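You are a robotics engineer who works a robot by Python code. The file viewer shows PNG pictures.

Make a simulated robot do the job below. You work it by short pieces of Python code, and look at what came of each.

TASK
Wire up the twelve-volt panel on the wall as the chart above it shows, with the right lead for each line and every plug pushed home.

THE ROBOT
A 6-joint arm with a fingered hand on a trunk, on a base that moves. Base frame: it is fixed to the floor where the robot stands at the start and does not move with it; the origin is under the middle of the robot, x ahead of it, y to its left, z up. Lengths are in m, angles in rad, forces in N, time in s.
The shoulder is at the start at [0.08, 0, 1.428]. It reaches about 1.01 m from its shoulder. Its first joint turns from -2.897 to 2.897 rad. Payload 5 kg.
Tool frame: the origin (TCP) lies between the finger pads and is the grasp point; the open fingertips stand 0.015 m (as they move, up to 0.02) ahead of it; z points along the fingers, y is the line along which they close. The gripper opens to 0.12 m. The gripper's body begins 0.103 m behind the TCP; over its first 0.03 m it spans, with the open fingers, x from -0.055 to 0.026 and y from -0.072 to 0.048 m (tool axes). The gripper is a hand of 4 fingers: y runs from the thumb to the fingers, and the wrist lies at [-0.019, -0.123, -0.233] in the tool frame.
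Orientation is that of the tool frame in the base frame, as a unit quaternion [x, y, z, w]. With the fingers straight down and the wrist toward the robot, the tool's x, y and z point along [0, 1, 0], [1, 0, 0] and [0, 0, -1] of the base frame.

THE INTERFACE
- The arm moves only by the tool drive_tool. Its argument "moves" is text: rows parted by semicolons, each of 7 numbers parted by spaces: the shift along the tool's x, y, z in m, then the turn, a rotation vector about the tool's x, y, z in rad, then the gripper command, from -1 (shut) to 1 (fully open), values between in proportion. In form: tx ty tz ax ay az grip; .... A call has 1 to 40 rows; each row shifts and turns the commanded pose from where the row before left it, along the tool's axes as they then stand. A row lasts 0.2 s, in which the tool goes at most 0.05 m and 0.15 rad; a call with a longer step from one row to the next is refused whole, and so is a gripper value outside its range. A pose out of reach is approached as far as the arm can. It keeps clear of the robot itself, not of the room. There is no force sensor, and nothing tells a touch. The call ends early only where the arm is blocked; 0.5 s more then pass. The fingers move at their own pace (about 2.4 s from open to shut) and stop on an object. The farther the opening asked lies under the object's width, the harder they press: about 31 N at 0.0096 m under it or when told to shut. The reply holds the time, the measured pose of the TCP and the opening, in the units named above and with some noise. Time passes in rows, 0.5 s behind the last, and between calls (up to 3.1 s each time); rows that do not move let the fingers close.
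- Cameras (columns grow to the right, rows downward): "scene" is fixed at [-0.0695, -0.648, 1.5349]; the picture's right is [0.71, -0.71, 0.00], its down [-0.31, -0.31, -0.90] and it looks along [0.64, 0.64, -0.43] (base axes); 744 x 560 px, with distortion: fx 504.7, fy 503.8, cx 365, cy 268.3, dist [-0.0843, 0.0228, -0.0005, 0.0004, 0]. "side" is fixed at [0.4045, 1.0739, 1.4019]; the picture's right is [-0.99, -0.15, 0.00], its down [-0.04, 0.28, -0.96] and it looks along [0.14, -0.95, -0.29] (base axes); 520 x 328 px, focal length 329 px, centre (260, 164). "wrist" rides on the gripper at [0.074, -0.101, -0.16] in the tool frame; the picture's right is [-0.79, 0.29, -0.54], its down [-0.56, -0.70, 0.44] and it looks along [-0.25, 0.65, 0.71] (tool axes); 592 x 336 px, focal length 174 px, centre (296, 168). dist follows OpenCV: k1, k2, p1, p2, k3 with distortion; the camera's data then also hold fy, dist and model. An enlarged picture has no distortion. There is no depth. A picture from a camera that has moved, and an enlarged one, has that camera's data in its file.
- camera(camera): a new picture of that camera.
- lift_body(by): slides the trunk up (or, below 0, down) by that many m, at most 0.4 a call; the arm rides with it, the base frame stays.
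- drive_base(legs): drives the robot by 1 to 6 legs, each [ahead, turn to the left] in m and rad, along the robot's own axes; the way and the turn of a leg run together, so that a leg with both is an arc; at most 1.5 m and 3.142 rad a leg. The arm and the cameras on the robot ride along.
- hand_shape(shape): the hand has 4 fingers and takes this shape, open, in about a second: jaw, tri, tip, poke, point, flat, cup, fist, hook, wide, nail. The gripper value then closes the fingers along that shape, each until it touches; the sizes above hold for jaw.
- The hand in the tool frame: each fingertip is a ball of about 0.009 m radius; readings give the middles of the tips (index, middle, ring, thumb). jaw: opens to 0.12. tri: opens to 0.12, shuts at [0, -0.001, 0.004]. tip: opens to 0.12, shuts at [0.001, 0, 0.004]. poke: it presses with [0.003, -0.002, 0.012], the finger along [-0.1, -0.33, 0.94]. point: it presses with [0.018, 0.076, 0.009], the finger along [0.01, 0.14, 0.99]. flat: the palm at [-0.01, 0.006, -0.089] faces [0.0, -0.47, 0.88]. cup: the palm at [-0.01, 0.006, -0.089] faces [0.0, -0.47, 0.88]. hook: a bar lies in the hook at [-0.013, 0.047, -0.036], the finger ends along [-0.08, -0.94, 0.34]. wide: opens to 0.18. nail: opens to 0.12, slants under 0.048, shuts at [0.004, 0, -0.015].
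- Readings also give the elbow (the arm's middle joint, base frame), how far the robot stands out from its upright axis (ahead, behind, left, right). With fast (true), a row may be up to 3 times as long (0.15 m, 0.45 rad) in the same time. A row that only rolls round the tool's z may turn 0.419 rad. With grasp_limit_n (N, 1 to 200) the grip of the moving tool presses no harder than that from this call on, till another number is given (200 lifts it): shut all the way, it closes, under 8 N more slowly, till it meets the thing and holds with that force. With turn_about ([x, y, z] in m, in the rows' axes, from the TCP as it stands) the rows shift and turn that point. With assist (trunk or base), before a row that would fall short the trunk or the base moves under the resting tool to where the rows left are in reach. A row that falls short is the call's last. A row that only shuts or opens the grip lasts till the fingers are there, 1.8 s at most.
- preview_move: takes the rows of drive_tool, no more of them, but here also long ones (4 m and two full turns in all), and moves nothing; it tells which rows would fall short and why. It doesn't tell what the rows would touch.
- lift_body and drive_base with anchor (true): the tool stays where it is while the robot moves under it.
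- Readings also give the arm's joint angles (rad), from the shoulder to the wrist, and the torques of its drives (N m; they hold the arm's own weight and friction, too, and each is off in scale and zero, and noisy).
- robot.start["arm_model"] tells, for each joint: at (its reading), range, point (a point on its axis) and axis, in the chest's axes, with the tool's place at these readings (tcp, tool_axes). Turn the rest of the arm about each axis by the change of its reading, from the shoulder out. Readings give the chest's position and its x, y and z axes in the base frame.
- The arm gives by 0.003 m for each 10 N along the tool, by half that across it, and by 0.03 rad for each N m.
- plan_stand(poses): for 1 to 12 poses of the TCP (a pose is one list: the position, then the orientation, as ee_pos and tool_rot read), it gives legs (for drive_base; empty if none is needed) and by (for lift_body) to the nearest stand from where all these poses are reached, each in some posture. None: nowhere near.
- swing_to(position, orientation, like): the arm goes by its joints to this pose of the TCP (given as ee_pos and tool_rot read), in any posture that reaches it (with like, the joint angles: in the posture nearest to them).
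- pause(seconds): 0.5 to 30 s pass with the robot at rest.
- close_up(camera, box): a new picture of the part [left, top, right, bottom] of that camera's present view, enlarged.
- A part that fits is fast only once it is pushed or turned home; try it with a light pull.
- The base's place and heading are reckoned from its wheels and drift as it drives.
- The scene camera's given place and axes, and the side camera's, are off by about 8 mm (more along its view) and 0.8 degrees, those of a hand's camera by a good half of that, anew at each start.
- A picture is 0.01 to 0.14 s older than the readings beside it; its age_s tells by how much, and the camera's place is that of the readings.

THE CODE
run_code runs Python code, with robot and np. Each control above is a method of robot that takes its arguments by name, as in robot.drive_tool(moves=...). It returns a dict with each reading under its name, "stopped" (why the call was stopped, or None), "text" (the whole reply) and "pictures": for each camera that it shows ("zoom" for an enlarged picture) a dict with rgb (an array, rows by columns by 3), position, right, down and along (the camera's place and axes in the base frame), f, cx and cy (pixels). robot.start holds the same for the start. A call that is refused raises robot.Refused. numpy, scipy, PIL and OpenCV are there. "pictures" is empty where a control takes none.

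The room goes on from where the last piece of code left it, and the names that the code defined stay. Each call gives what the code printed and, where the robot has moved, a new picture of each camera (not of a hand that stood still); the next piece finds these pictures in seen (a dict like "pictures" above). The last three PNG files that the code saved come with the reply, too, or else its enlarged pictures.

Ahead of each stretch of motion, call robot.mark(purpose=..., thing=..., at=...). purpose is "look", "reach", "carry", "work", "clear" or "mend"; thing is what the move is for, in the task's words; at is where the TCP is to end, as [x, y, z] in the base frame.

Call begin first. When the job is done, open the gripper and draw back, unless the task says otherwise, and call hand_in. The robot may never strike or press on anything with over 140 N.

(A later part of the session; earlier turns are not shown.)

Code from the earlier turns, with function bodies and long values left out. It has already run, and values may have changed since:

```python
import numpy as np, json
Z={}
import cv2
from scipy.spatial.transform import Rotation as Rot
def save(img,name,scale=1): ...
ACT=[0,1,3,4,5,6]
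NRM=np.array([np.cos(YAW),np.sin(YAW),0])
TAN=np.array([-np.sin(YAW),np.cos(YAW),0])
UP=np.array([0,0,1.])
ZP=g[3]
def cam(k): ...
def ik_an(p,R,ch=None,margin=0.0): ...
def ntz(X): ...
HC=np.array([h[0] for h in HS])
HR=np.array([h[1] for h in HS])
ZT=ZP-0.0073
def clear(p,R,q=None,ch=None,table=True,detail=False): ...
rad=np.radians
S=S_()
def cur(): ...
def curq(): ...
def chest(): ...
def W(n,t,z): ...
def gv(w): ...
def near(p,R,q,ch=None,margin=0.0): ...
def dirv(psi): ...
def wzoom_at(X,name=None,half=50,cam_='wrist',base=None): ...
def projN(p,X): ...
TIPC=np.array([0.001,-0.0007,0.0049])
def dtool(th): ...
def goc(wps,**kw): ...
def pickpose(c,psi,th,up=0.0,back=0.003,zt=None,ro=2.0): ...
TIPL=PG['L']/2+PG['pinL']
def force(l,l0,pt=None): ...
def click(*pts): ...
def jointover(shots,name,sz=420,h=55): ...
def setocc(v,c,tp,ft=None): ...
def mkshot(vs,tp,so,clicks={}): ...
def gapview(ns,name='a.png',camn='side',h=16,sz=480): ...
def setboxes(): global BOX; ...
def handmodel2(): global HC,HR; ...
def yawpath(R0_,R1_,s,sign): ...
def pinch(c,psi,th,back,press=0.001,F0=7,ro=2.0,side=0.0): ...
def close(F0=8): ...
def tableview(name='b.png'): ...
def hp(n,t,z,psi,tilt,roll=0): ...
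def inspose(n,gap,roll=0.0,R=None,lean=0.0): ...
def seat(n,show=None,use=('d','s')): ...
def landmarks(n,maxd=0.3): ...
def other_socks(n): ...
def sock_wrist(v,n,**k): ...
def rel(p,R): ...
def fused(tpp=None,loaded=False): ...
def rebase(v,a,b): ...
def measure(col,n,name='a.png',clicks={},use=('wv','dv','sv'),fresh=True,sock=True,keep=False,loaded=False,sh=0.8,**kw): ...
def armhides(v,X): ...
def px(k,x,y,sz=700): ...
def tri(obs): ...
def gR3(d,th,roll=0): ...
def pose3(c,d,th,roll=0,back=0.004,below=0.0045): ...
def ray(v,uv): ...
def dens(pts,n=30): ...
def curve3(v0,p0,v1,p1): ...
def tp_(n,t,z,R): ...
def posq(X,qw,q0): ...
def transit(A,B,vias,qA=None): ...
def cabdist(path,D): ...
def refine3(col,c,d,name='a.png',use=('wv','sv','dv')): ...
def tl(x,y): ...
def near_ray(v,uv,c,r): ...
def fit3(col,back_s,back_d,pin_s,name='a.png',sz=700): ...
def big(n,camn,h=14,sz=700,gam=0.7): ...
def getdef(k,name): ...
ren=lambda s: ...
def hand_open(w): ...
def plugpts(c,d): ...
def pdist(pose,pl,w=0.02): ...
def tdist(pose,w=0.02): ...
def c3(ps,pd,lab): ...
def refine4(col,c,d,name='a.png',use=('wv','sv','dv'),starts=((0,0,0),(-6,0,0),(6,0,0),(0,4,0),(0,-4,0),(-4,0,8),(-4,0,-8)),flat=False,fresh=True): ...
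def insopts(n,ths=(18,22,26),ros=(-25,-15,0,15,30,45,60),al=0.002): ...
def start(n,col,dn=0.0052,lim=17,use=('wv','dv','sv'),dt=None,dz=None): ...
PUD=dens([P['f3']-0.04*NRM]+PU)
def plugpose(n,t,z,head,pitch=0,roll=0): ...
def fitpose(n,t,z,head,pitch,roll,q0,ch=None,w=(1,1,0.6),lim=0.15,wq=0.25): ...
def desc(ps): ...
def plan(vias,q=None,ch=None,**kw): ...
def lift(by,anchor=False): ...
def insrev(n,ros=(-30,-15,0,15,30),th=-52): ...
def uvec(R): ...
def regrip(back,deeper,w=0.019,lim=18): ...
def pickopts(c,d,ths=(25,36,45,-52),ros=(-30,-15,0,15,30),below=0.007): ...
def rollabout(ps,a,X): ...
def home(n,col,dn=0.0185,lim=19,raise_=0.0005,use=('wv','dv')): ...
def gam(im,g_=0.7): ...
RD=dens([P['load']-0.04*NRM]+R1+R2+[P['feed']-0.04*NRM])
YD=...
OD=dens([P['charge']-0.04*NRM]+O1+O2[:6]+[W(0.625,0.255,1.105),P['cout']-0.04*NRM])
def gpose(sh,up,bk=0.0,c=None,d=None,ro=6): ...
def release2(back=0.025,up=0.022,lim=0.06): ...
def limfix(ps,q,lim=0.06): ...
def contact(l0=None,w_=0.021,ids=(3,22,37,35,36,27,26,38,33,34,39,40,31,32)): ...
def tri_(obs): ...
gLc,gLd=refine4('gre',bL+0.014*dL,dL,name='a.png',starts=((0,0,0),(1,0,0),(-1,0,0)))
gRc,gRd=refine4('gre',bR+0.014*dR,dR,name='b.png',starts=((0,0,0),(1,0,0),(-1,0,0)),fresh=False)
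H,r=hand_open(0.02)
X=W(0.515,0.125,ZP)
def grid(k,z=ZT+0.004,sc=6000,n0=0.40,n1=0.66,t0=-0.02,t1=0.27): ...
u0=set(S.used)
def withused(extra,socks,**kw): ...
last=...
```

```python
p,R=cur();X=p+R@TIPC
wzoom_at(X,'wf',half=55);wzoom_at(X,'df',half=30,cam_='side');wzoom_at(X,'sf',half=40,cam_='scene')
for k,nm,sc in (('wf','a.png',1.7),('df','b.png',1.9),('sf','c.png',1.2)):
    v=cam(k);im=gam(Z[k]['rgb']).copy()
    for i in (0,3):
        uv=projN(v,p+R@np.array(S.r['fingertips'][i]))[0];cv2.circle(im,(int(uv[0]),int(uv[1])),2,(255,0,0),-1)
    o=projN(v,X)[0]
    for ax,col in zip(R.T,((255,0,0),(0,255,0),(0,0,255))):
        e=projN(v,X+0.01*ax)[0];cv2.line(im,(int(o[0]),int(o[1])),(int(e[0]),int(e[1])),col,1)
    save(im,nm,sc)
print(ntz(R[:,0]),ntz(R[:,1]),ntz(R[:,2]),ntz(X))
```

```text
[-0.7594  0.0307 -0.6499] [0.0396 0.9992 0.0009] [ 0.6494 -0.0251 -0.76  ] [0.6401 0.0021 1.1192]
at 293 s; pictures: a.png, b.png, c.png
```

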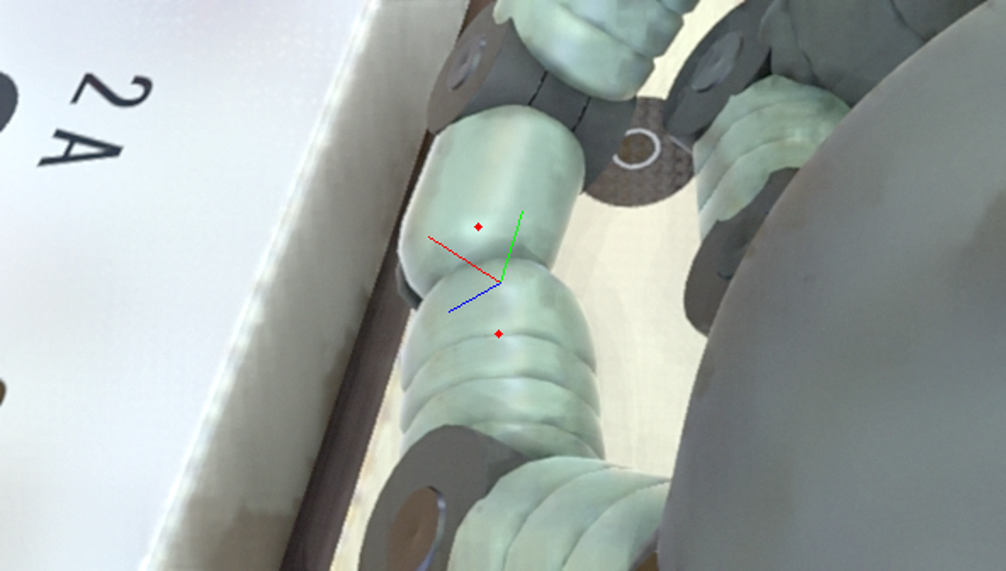

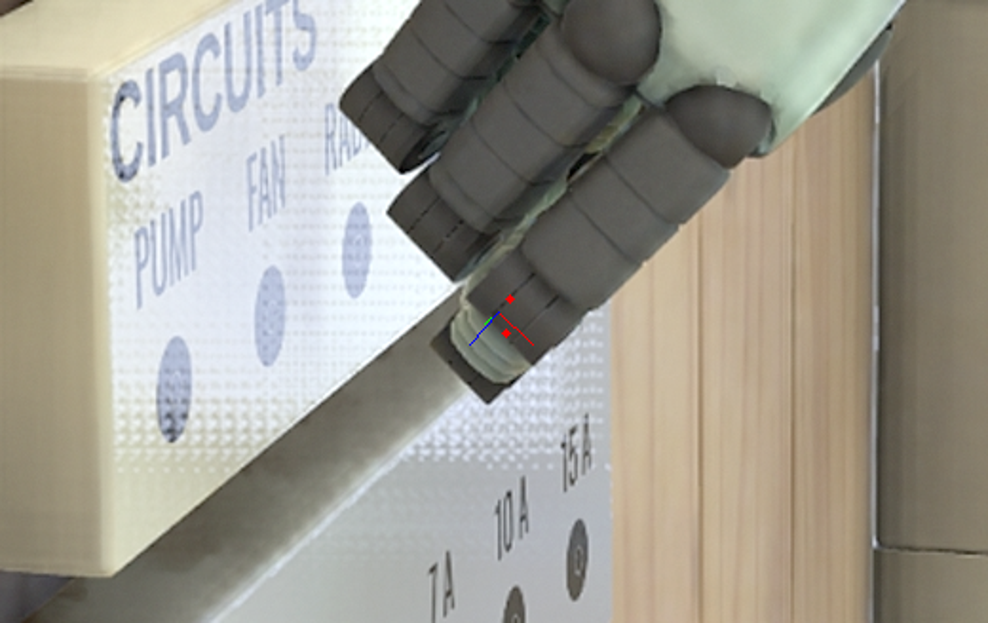

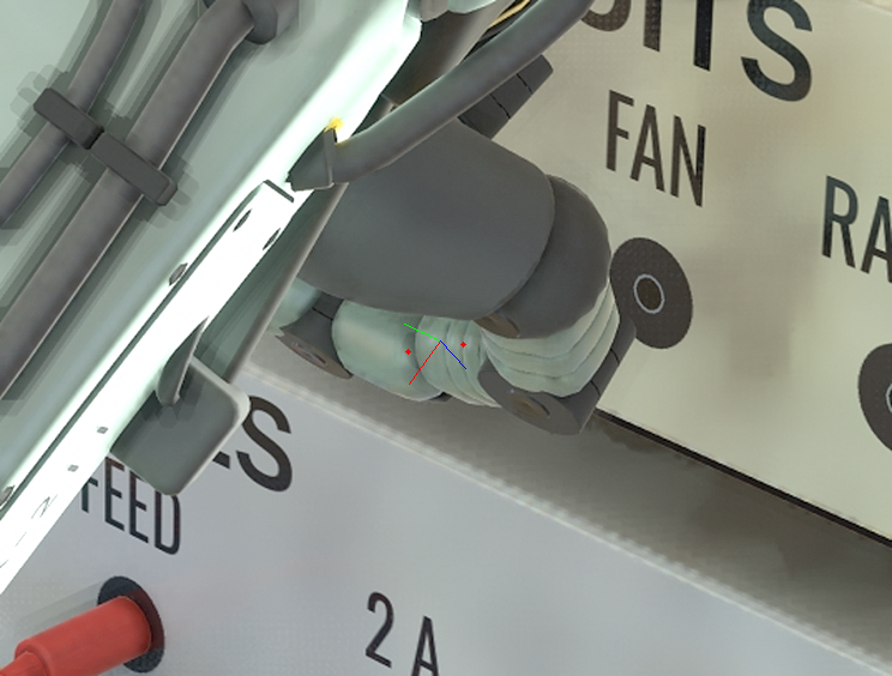

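```python
S.bias=(np.zeros(3),np.eye(3))
aL=dirv(np.arctan2(gLd[1],gLd[0]));lL=np.cross(UP,aL)
def LP(a,l,h): X=gLc+a*1e-3*aL+l*1e-3*lL;X=X.copy();X[2]=ZT+h*1e-3;return X
Rs=gR3(dirv(rad(15)),rad(28),rad(9))
IT=np.array([0.003,0.0355,0.004])
P0=(LP(-31,-10,34)-Rs@IT,Rs)
print('sols',[q.round(2) for q in ik_an(*P0,chest(),0.03)],'now',curq().round(2))
print('y axis',ntz(Rs[:,1]).round(2),'z',ntz(Rs[:,2]).round(2))
A=cur()
Pab=(P0[0]+0.045*UP-0.01*aL,Rs)
vi=transit(A,Pab,[(0.585,0.01,1.115,0.08),(0.52,0.03,1.06,0.40),(0.485,0.05,0.98,0.78)])
path=goc(vi+[Pab,P0],dry=True,vmax=0.04,wmax=0.14)
q=curq()
for ps in path[::2]:
    q=near(*ps,q);print(ntz(ps[0]).round(3),q[ACT].round(2),round(clear(*ps,q,chest())*1000),cabdist([ps],RD),cabdist([ps],PUD))
```

```text
sols [array([-0.51, -0.2 ,  0.  ,  2.01,  2.54,  1.53, -1.18]), array([-0.51, -0.2 ,  0.  ,  2.01, -0.6 , -1.53,  1.96])] now [ 0.34  0.39  0.    2.01  0.81 -1.78 -1.61]
y axis [ 0.32 -0.93 -0.16] z [ 0.4   0.28 -0.87]
rows 25 max joint step 0.29 limit margin 0.16 clearance 0.037 (row,sphere,box (0, 30, 1)) q_end [-0.51 -0.2   0.    2.01 -0.6  -1.53  1.96]
[0.642 0.003 1.111] [ 0.34  0.36  2.06  0.79 -1.78 -1.56] 37 [0.174] [0.137]
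[0.595 0.008 1.104] [ 0.32  0.25  2.24  0.69 -1.76 -1.32] 74 [0.176] [0.146]
[0.572 0.012 1.094] [ 0.29  0.18  2.32  0.58 -1.74 -1.05] 87 [0.175] [0.148]
[0.553 0.016 1.08 ] [ 0.25  0.13  2.36  0.47 -1.72 -0.78] 99 [0.171] [0.145]
[0.537 0.021 1.064] [ 0.22  0.08  2.38  0.36 -1.71 -0.52] 112 [0.165] [0.139]
[0.524 0.026 1.047] [ 0.18  0.05  2.39  0.26 -1.72 -0.25] 116 [0.159] [0.131]
[0.513 0.031 1.031] [ 0.13 -0.01  2.4   0.13 -1.67  0.02] 121 [0.156] [0.123]
[0.505 0.035 1.014] [ 0.06 -0.07  2.41 -0.01 -1.63  0.32] 115 [0.156] [0.115]
[0.497 0.041 0.996] [-0.01 -0.11  2.39 -0.14 -1.62  0.63] 115 [0.157] [0.108]
[0.489 0.048 0.975] [-0.09 -0.14  2.36 -0.25 -1.65  0.96] 125 [0.158] [0.104]
[0.478 0.075 0.946] [-0.26 -0.19  2.3  -0.41 -1.63  1.38] 133 [0.139] [0.119]
[0.469 0.12  0.9  ] [-0.52 -0.2   2.13 -0.6  -1.63  1.9 ] 86 [0.1] [0.159]
[0.478 0.122 0.861] [-0.51 -0.2   2.01 -0.6  -1.53  1.96] 47 [0.081] [0.153]
at 293 s; pictures: none, as the robot has not moved
```

```python
robot.mark(purpose='mend',thing='green lead (slipped): part its two plugs',at=P0[0].round(3).tolist())
S.th=rad(28);S.dt=dtool(S.th);S.ct=TIPC+0.004*S.dt+np.array([0.002,0,0.005])
goc(vi+[Pab,P0],grip=gv(0.052),vmax=0.04,wmax=0.14)
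def tipw(i=0):
    p,R=cur();return p+R@np.array(S.r['fingertips'][i])
def inL(X): d=X-gLc;return np.array([d@aL,d@lL,X[2]-ZT]).__mul__(1000).round(1)
print('index',inL(tipw(0)),'thumb',inL(tipw(3)),S.r['fingertips'])
X=LP(-15,-8,12)
wzoom_at(X,'wv',half=50);wzoom_at(X,'dv',half=30,cam_='side');wzoom_at(X,'sv',half=40,cam_='scene')
for k,nm,sc in (('wv','a.png',1.6),('dv','b.png',1.8),('sv','c.png',1.2)):
    v=cam(k);im=gam(Z[k]['rgb']).copy()
    for Y,c_ in ((tipw(0),(255,0,0)),(tipw(3),(255,0,0)),(gLc,(0,0,255)),(gRc,(0,0,255)),(LP(-30,-10,13),(255,255,0))):
        uv=projN(v,Y)[0];cv2.circle(im,(int(uv[0]),int(uv[1])),2,c_,-1)
    save(im,nm,sc)
```

```text
rows 25 max joint step 0.29 limit margin 0.16 clearance 0.037 (row,sphere,box (0, 30, 1)) q_end [-0.51 -0.2   0.    2.01 -0.6  -1.53  1.96]
t=298.6 ntz [0.4795 0.1247 0.8602] open 0.0515 err mm [ 1.   2.5 -1. ] rot [ 5.  2. -4.] tips [0.0018, 0.0349, -0.0113] [0.0022, -0.0368, -0.0128]
index [-37.7  -9.6  45.7] thumb [-40.2  60.9  58.8] [[0.0018, 0.0349, -0.0113], [-0.0106, -0.0049, -0.0564], [-0.0335, -0.0072, -0.0647], [0.0022, -0.0368, -0.0128]]
at 299 s; pictures: scene, wrist, side, a.png, b.png, c.png
```

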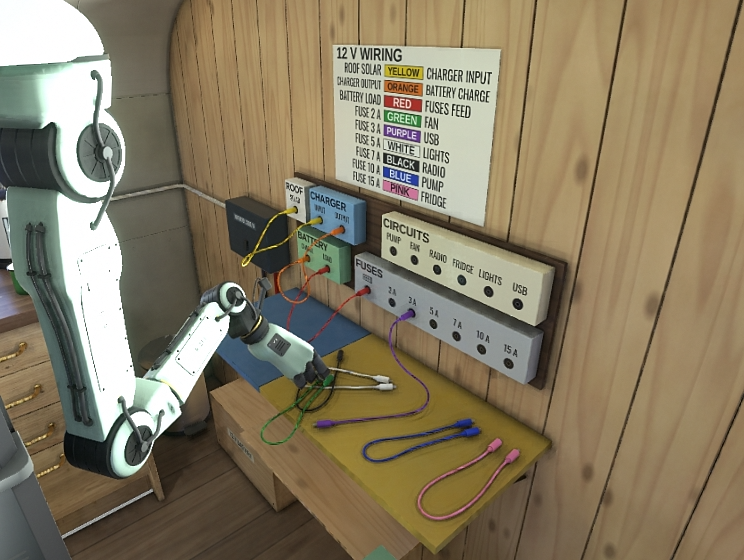

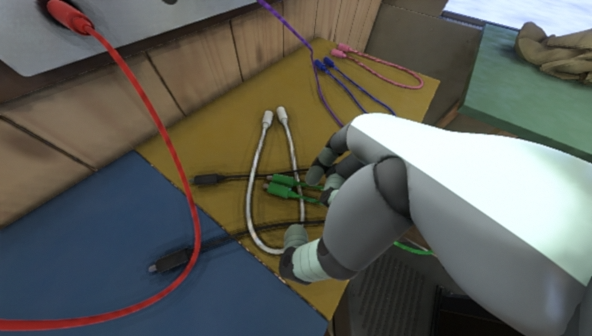

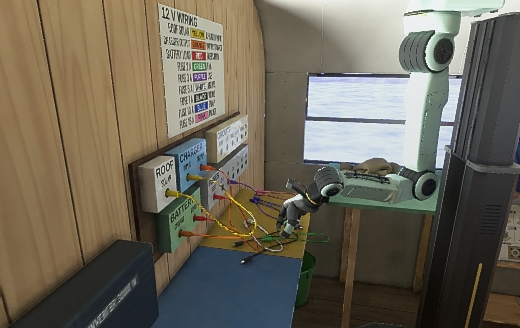

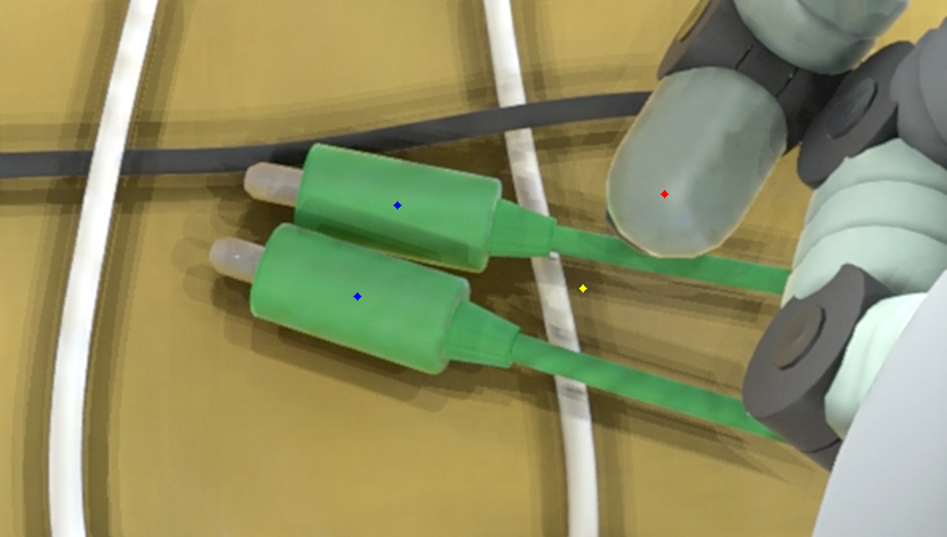

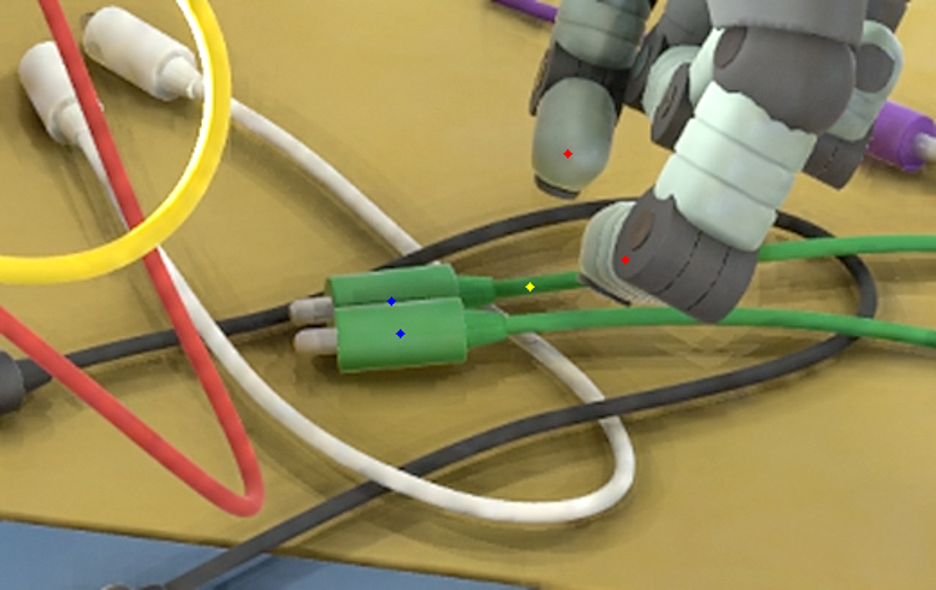

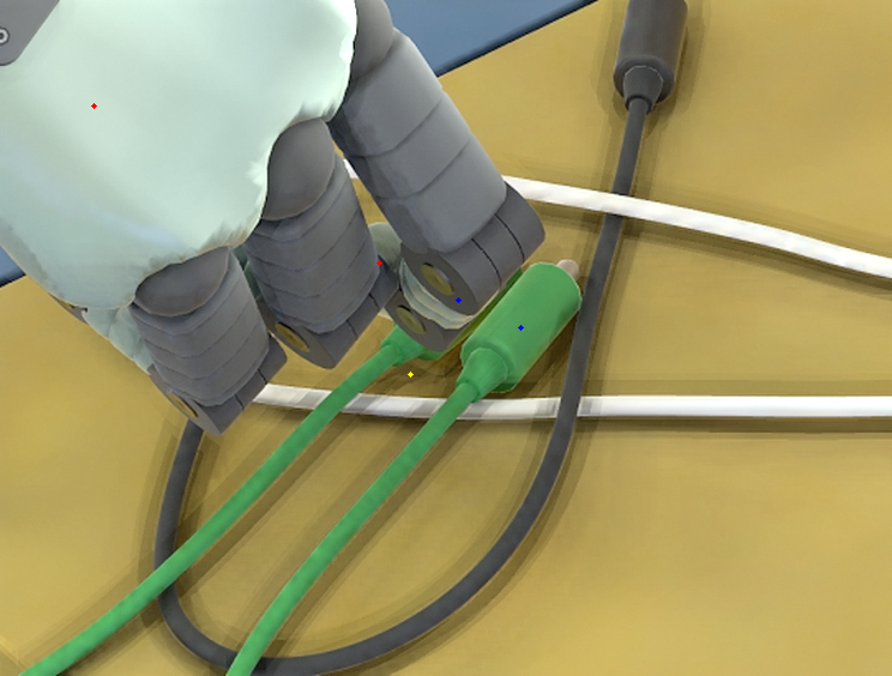

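```python
IT=np.array([0.004,0.0595,0.004]);off=W(0.001,0.0025,-0.001)
Rs=gR3(dirv(rad(15)),rad(28),rad(13))
P1=(LP(-32,-10,28)-Rs@IT-off,Rs)
goc([P1],grip=gv(0.10),vmax=0.008,settle=1)
print('index',inL(tipw(0)),'thumb',inL(tipw(3)),S.r['fingertips'])
def look3(X,marks=(),hw=50,hd=30,hs=40,name='a.png'):
    wzoom_at(X,'wv',half=hw);wzoom_at(X,'dv',half=hd,cam_='side');wzoom_at(X,'sv',half=hs,cam_='scene');ims=[]
    for k in ('wv','dv','sv'):
        v=cam(k);im=gam(Z[k]['rgb']).copy()
        for Y,c_ in [(tipw(0),(255,0,0)),(tipw(3),(255,0,0))]+[(m,(0,0,255)) for m in marks]:
            uv=projN(v,Y)[0];cv2.circle(im,(int(uv[0]),int(uv[1])),2,c_,-1)
        ims.append(im)
    a=cv2.resize(ims[0],(740,420),interpolation=cv2.INTER_CUBIC);b=cv2.resize(ims[1],(740,467),interpolation=cv2.INTER_CUBIC)
    c=cv2.resize(ims[2],(1170,887),interpolation=cv2.INTER_CUBIC)[:,170:1000]
    save(np.hstack([np.vstack([a,b]),c]),name)
look3(LP(-15,-8,14),[gLc,gRc,LP(-30,-10,13)])
```

```text
rows 5 max joint step 0.02 limit margin 0.46 clearance 0.047 (row,sphere,box (0, 30, 6)) q_end [-0.53 -0.2   0.    2.04 -0.54 -1.55  1.99]
t=299.8 ntz [0.4693 0.1424 0.8627] open 0.0987 err mm [ 0.9  1.6 -0.8] rot [-3. -1. -7.] tips [0.0001, 0.0593, 0.0051] [0.0002, -0.0598, 0.0037]
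index [-35.6 -10.2  25.7] thumb [-39.5 105.6  53.3] [[0.0001, 0.0593, 0.0051], [-0.0106, -0.0049, -0.0564], [-0.0335, -0.0072, -0.0647], [0.0002, -0.0598, 0.0037]]
at 300 s; pictures: scene, wrist, side, a.png
```

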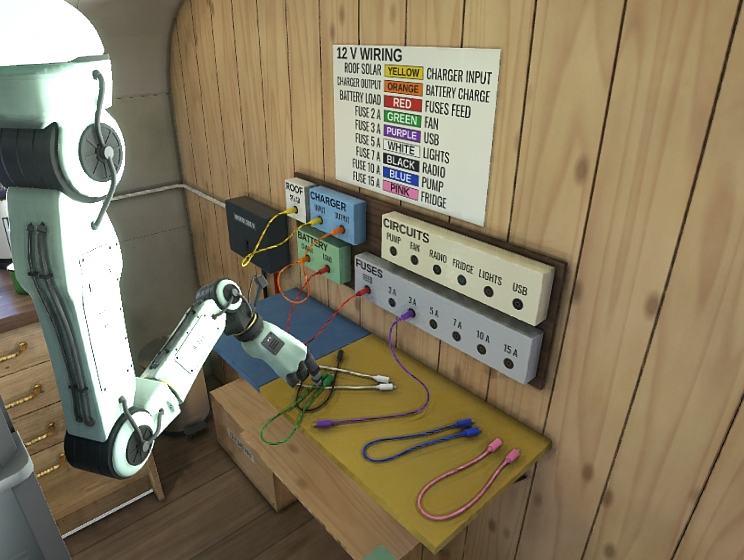

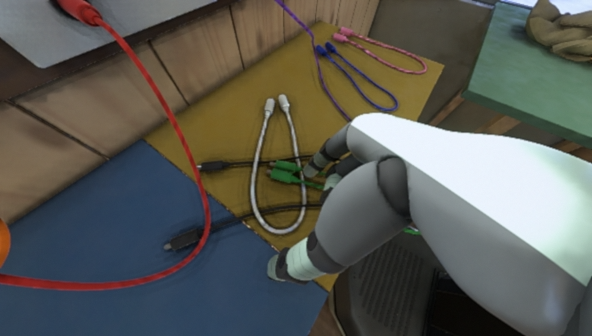

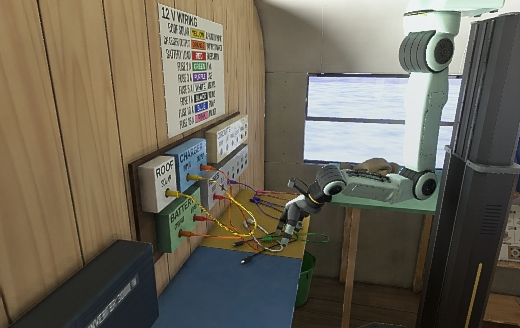

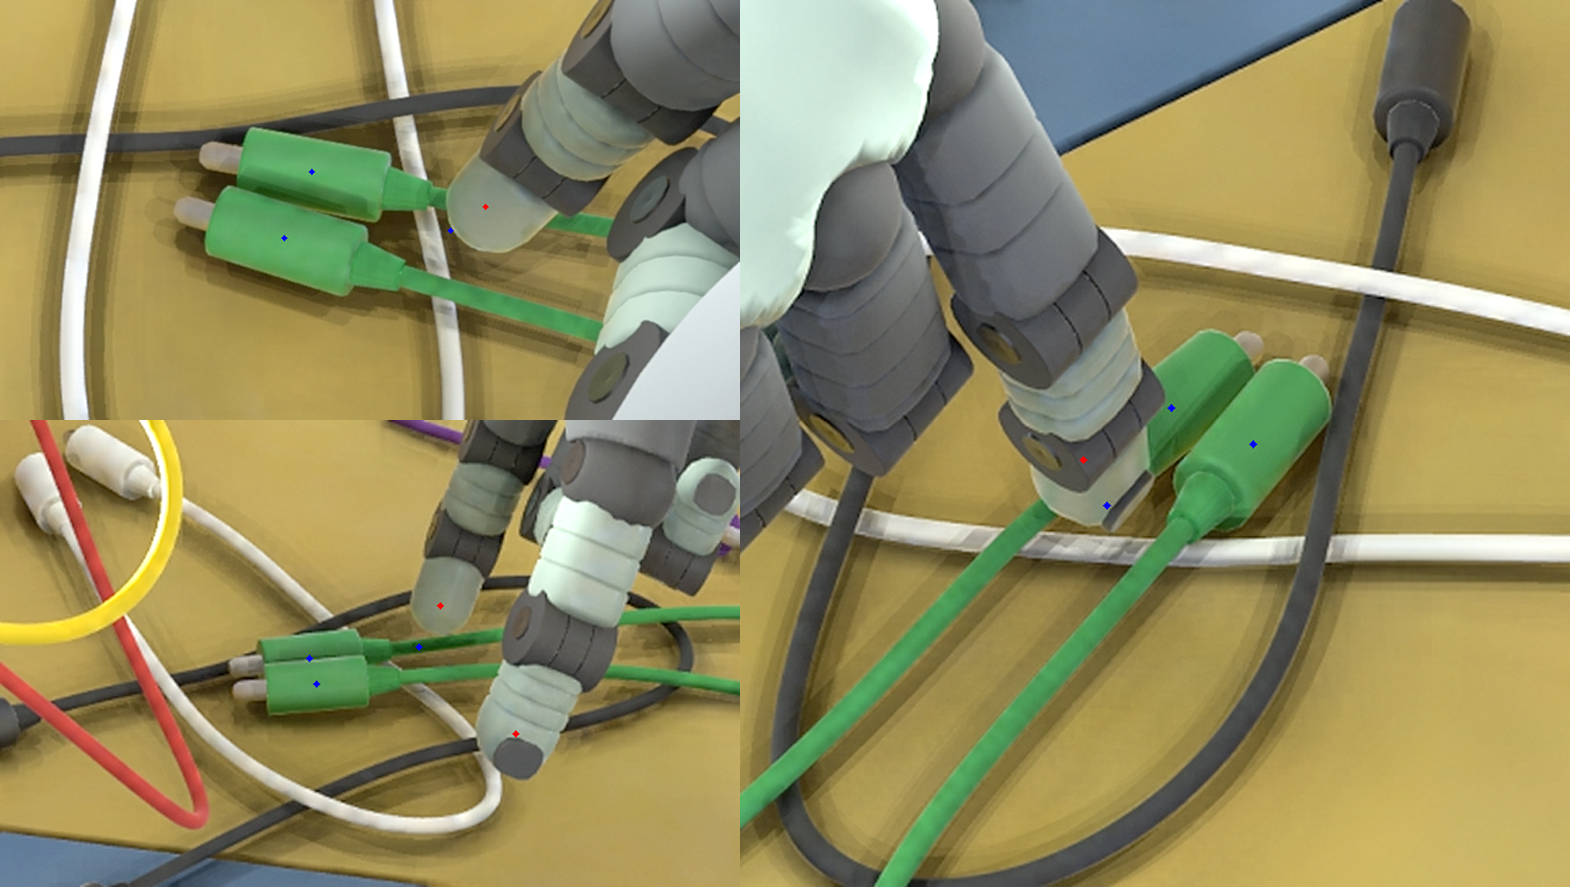

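```python
i0=tipw(0);p0=S.cmd[0].copy()
def idx(a,l,h): return (p0+LP(a,l,h)-i0,Rs)
S.L0=S.log[-1]
wp=[idx(-31,-10,15),idx(-25,-4,13),idx(-17,3,11.5),idx(-7,10,10.8),idx(-4,13,10.8)]
print(cabdist(wp,RD))
robot.mark(purpose='mend',thing='green lead: push the left plug clear of the right one',at=wp[-1][0].round(3).tolist())
goc(wp,vmax=0.005,ramp=2,settle=0,force=True)
print('index',inL(tipw(0)),'force',force(S.log[-1],S.L0)[0])
look3(LP(-5,8,10),[gLc,gRc])
```

```text
[0.075, 0.067, 0.058, 0.047, 0.043]
rows 11 max joint step 0.02 limit margin 0.46 clearance 0.033 (row,sphere,box (9, 30, 6)) q_end [-0.57 -0.11  0.    1.91 -0.55 -1.54  2.04]
t=302.5 ntz [0.4925 0.1726 0.8479] open 0.1019 err mm [ 0.6  0.5 -0.7] rot [-5. -4. -7.] tips [0.0001, 0.0593, 0.0051] [0.0002, -0.0598, 0.0037]
index [-4.7 12.  11. ] force [ 0.8  1.  -1.2]
at 302 s; pictures: scene, wrist, side, a.png
```

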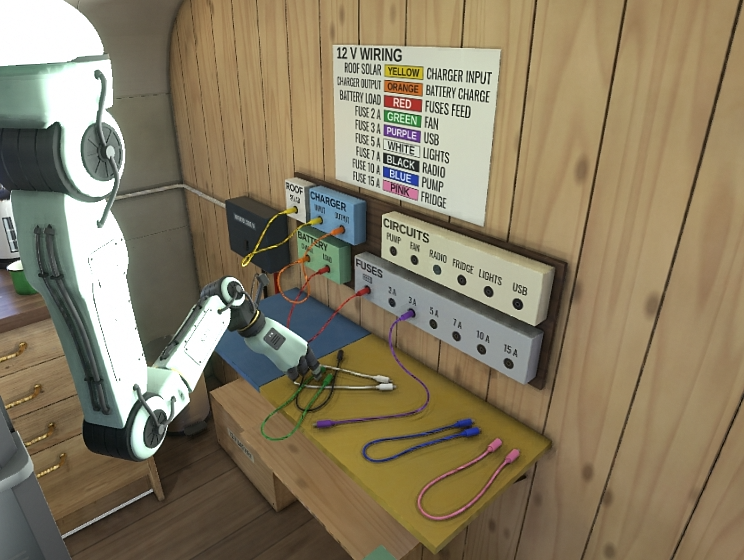

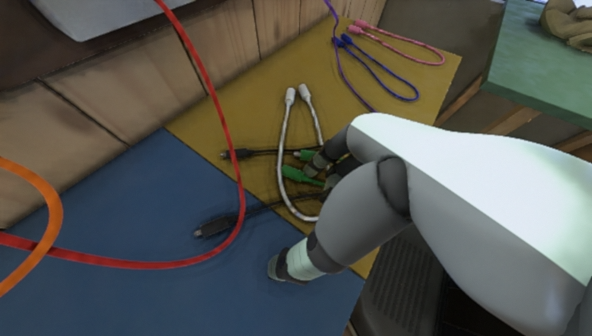

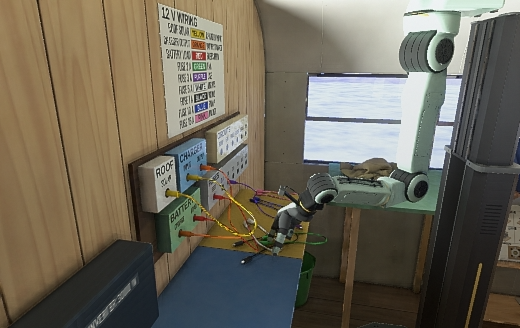

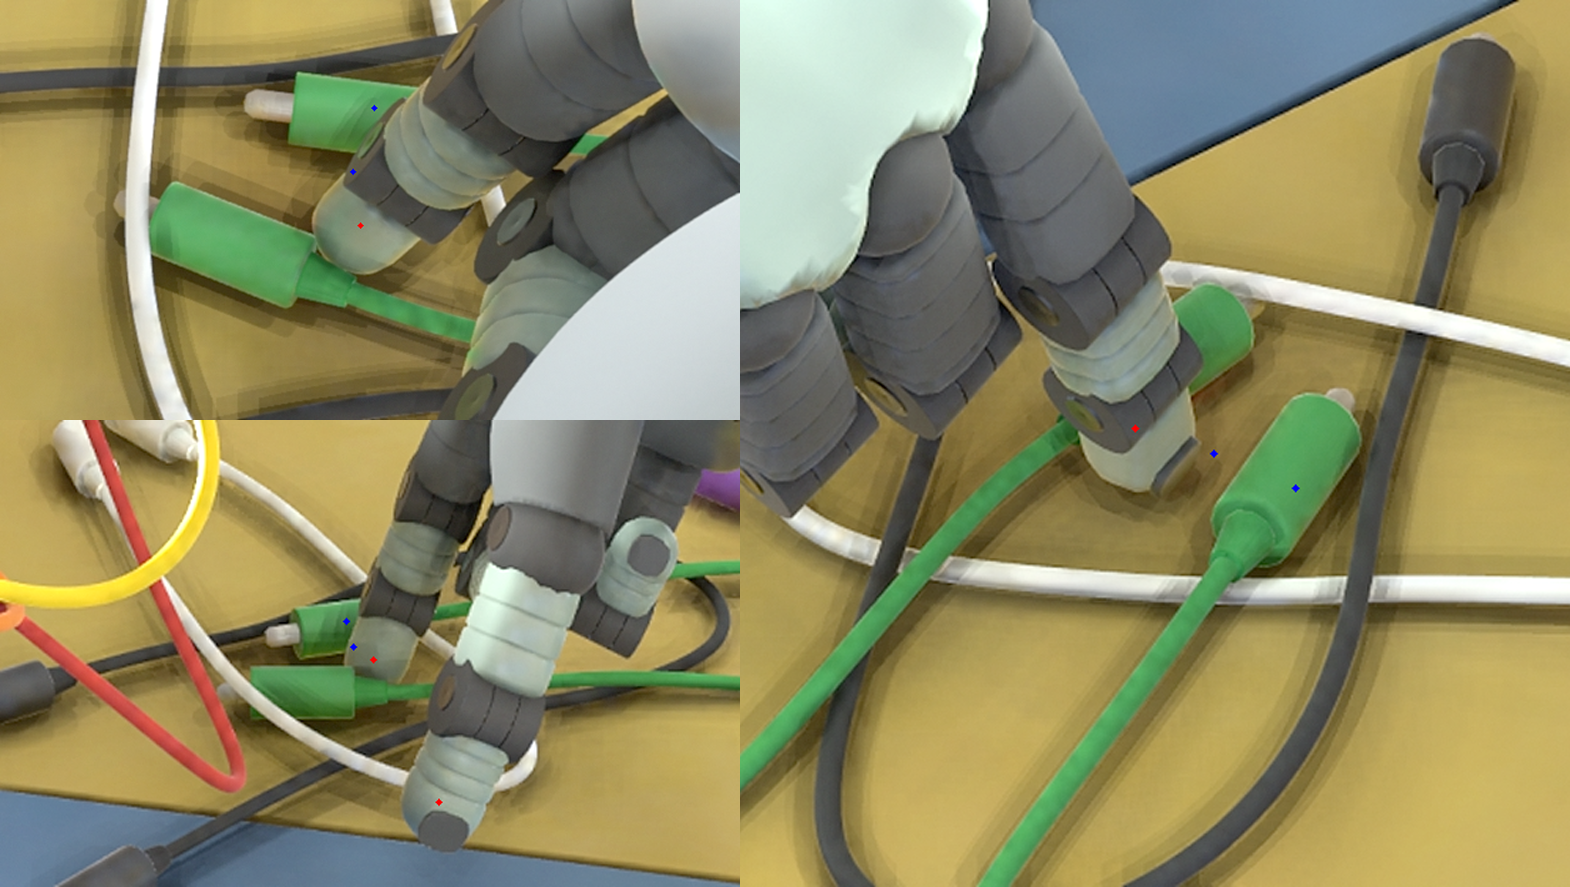

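```python
c0=LP(15,20,7.2);c0[2]=ZP
gLc2,gLd2=refine4('gre',c0,dirv(rad(-3)),name='a.png',use=('wv','dv'),starts=((0,0,0),(3,0,0),(-3,0,0),(0,3,0),(0,-3,0),(0,0,8),(0,0,-8)),flat=True)
wzoom_at(W(0.52,0.135,ZP),'wv',half=60)
save(grid('wv',z=ZT+0.007,n0=0.46,n1=0.60,t0=0.04,t1=0.22,sc=9000),'b.png')
vs=[cam('sv'),cam('dv')]
save(np.hstack([cv2.resize(gam(Z['sv']['rgb']),(700,700)),cv2.resize(gam(Z['dv']['rgb']),(700,700))]),'c.png')
```

```text
at [0.5299 0.1342 0.8265] moved [0.6 1.4 0. ] heading 8.1 pitch -0.5 n [38, 103] wrist offs [-0.4  0.2]
at 302 s; pictures: a.png, b.png, c.png
```

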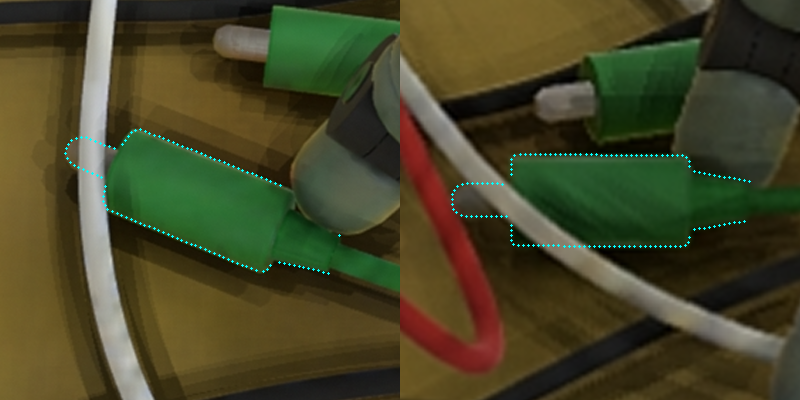

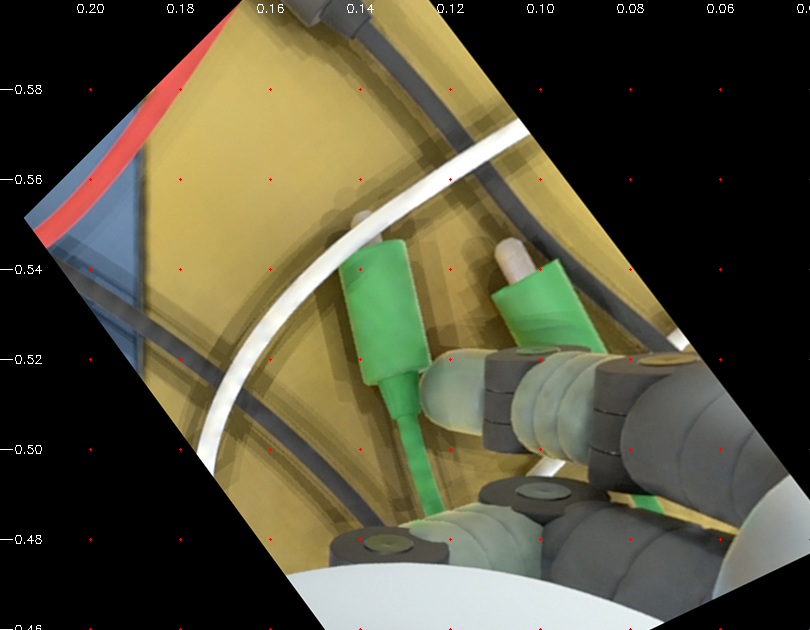

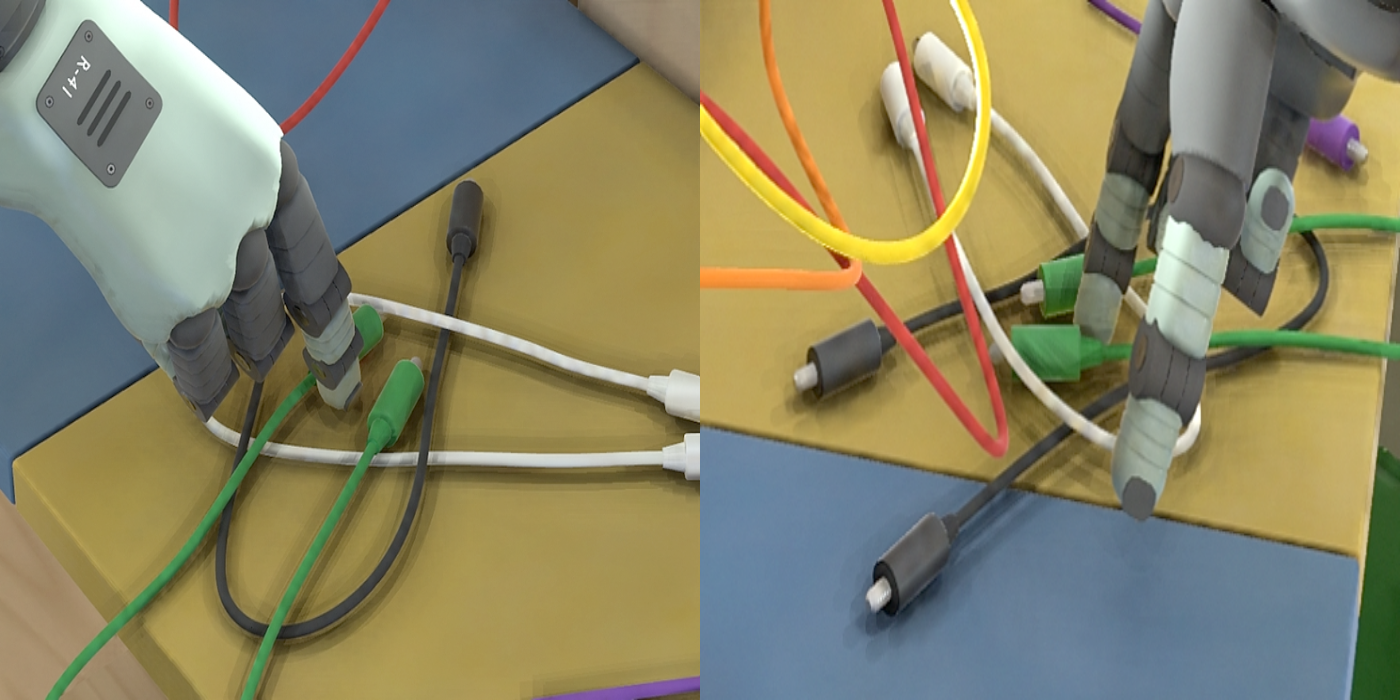

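```python
i0=tipw(0);p0=S.cmd[0].copy();S.L0=S.log[-1]
def idw(n,t,h): return (p0+W(n,t,ZT+h*1e-3)-i0,Rs)
wp=[idw(0.5150,0.1085,10.8),idw(0.5205,0.0965,10.8)]
goc(wp,vmax=0.006,ramp=2,settle=0,force=True)
print('index',ntz(tipw(0)),'force',force(S.log[-1],S.L0)[0])
psiL=np.arctan2(gLd2[1],gLd2[0])
pg,Rg=pickpose(gLc2,psiL-rad(2),rad(28),back=0.006,ro=-2)
off=W(0.0006,0.001,-0.0007)
w1=idw(0.518,0.101,25);mid=(pg+0.036*UP+0.018*TAN,Rot.from_matrix([Rs,Rg]).mean().as_matrix());pre=(pg+0.020*UP-off,Rg)
path=goc([w1,mid,pre],dry=True,vmax=0.0075,wmax=0.03,ramp=2)
wv=0.10
for k,ps in enumerate(path):
    if k>=1: wv=max(0.016,wv-0.0095)
    z=np.interp(wv,[0.048,0.09],[-0.0135,0.005]);print(k,round(wv,3),[(ntz(ps[0]+ps[1]@np.array([0.002,s*(wv/2+0.0095),z]))-[0,0,ZT]).round(3) for s in (1,-1)],cabdist([ps],RD))
look3(W(0.525,0.11,ZP),[gLc2,gRc])
```

```text
rows 6 max joint step 0.02 limit margin 0.47 clearance 0.032 (row,sphere,box (2, 30, 6)) q_end [-0.5  -0.13  0.    1.93 -0.53 -1.5   1.98]
t=304.0 ntz [0.5005 0.1512 0.8479] open 0.0984 err mm [ 1.   2.  -0.5] rot [-2. -1. -4.] tips [0.0001, 0.0594, 0.0043] [0.0002, -0.0598, 0.0037]
index [0.5207 0.0978 0.831 ] force [-1.1 -0.5  1.8]
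rows 13 max joint step 0.03 limit margin 0.42 clearance 0.024 (row,sphere,box (12, 30, 6)) q_end [-0.56 -0.02  0.    1.72 -0.75 -1.59  2.14]
0 0.1 [array([0.521, 0.097, 0.015]), array([0.484, 0.207, 0.042])] [0.049]
1 0.091 [array([0.518, 0.104, 0.023]), array([0.484, 0.205, 0.048])] [0.05]
2 0.081 [array([0.515, 0.108, 0.032]), array([0.484, 0.201, 0.054])] [0.05]
3 0.072 [array([0.517, 0.111, 0.036]), array([0.491, 0.195, 0.054])] [0.043]
4 0.062 [array([0.521, 0.113, 0.039]), array([0.498, 0.19 , 0.054])] [0.037]
5 0.053 [array([0.524, 0.116, 0.042]), array([0.504, 0.184, 0.054])] [0.03]
6 0.043 [array([0.528, 0.12 , 0.042]), array([0.511, 0.179, 0.052])] [0.024]
7 0.034 [array([0.53 , 0.124, 0.04 ]), array([0.517, 0.175, 0.047])] [0.02]
8 0.024 [array([0.529, 0.127, 0.038]), array([0.519, 0.169, 0.043])] [0.02]
9 0.016 [array([0.527, 0.128, 0.035]), array([0.52 , 0.162, 0.038])] [0.023]
10 0.016 [array([0.527, 0.123, 0.032]), array([0.52 , 0.157, 0.034])] [0.027]
11 0.016 [array([0.526, 0.118, 0.029]), array([0.52 , 0.152, 0.03 ])] [0.032]
12 0.016 [array([0.526, 0.115, 0.027]), array([0.52 , 0.149, 0.028])] [0.035]
at 304 s; pictures: scene, wrist, side, a.png
```

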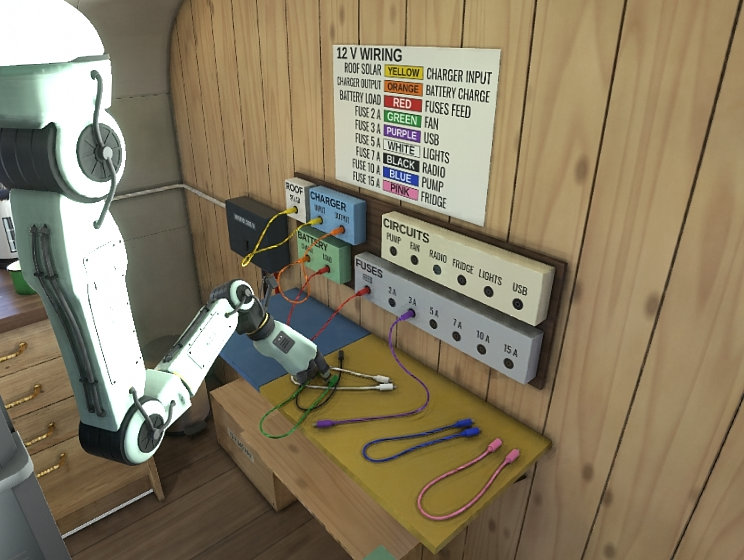

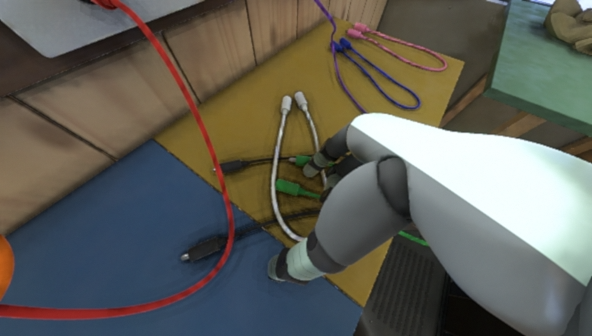

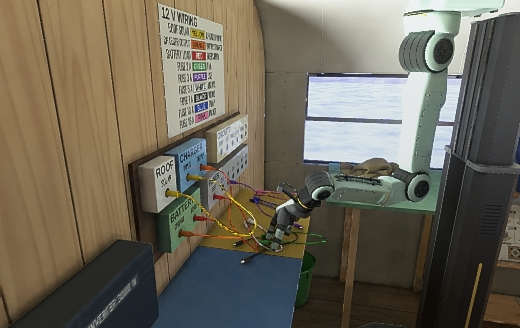

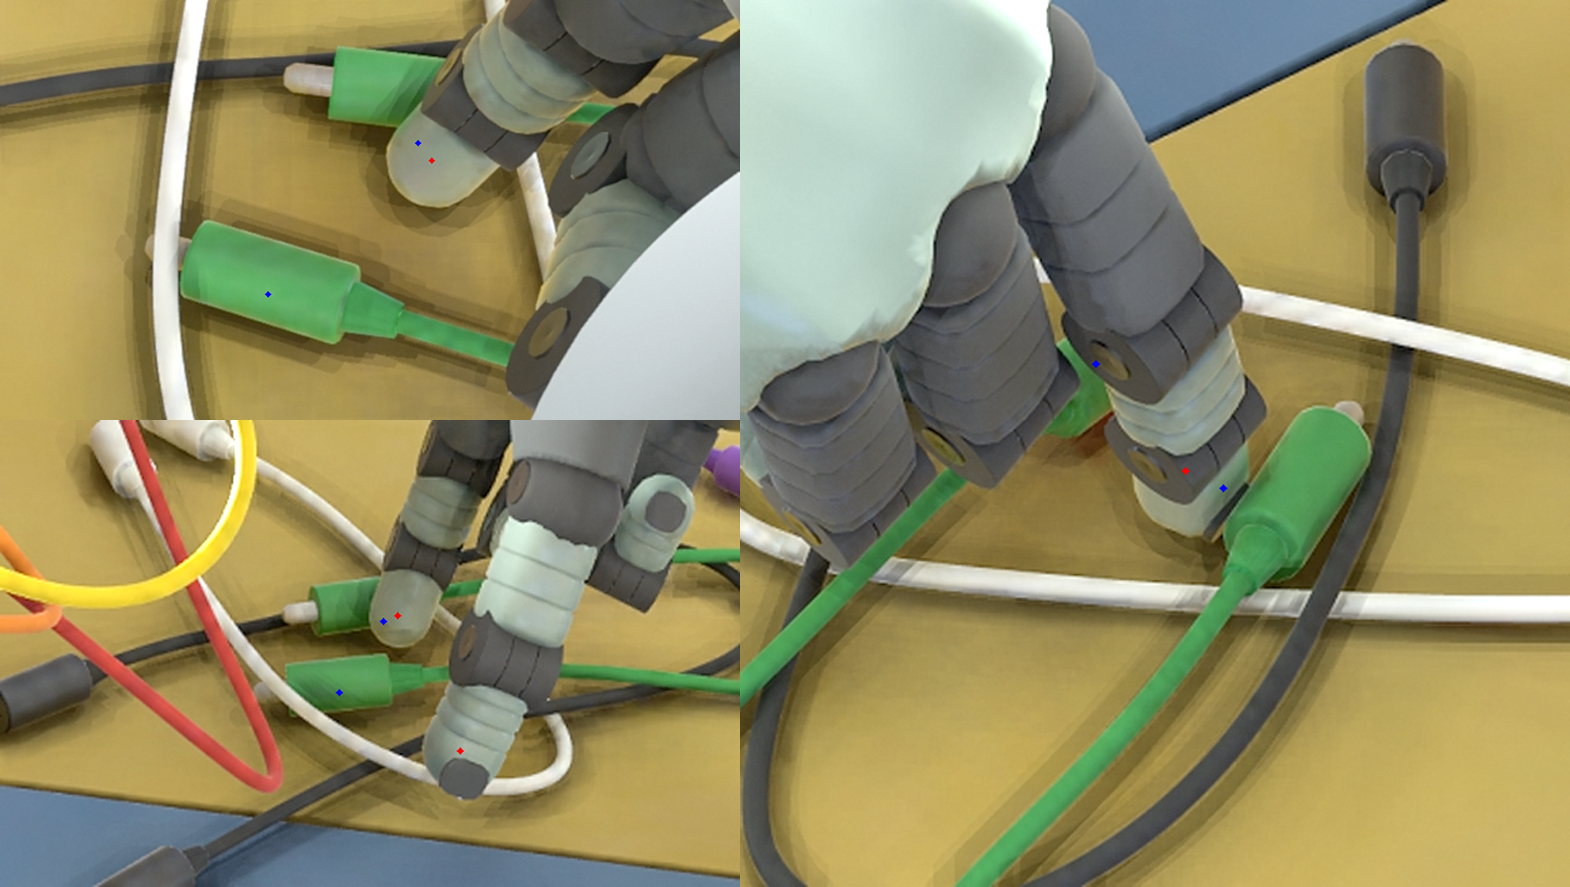

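```python
robot.mark(purpose='mend',thing='green lead: first plug (pick it up again)',at=pg.round(3).tolist())
goc([w1,mid,(pre[0]-0.002*TAN,Rg)],grip=[gv(0.10)]+[gv(0.017)]*13,vmax=0.0075,wmax=0.03,ramp=2,settle=1) if len(path)==13 and len(goc([w1,mid,(pre[0]-0.002*TAN,Rg)],dry=True,vmax=0.0075,wmax=0.03,ramp=2))==13 else print('len differs')
print('index',ntz(tipw(0)),'thumb',ntz(tipw(3)))
gLc2,gLd2=refine4('gre',gLc2-0.002*TAN,gLd2,name='b.png',use=('wv','dv'),starts=((0,0,0),(2,0,0),(-2,0,0),(0,2,0),(0,-2,0)),flat=True)
look3(W(0.525,0.125,ZP),[gLc2])
```

```text
rows 13 max joint step 0.03 limit margin 0.42 clearance 0.024 (row,sphere,box (12, 30, 6)) q_end [-0.56 -0.02  0.    1.72 -0.75 -1.58  2.14]
rows 13 max joint step 0.03 limit margin 0.42 clearance 0.024 (row,sphere,box (12, 30, 6)) q_end [-0.56 -0.02  0.    1.72 -0.75 -1.58  2.14]
t=307.1 ntz [0.5271 0.1312 0.8336] open 0.018 err mm [-0.2  0.  -0.7] rot [ 2. -1. -4.] tips [0.0038, 0.0186, -0.0155] [0.0022, -0.0187, -0.0173]
index [0.5265 0.1117 0.8484] thumb [0.518  0.148  0.8506]
at [0.5307 0.1306 0.8265] moved [ 0.8 -1.5  0. ] heading 14.1 pitch -0.4 n [37, 40] wrist offs [-1.2  0.6]
at 307 s; pictures: scene, wrist, side, b.png, a.png
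```

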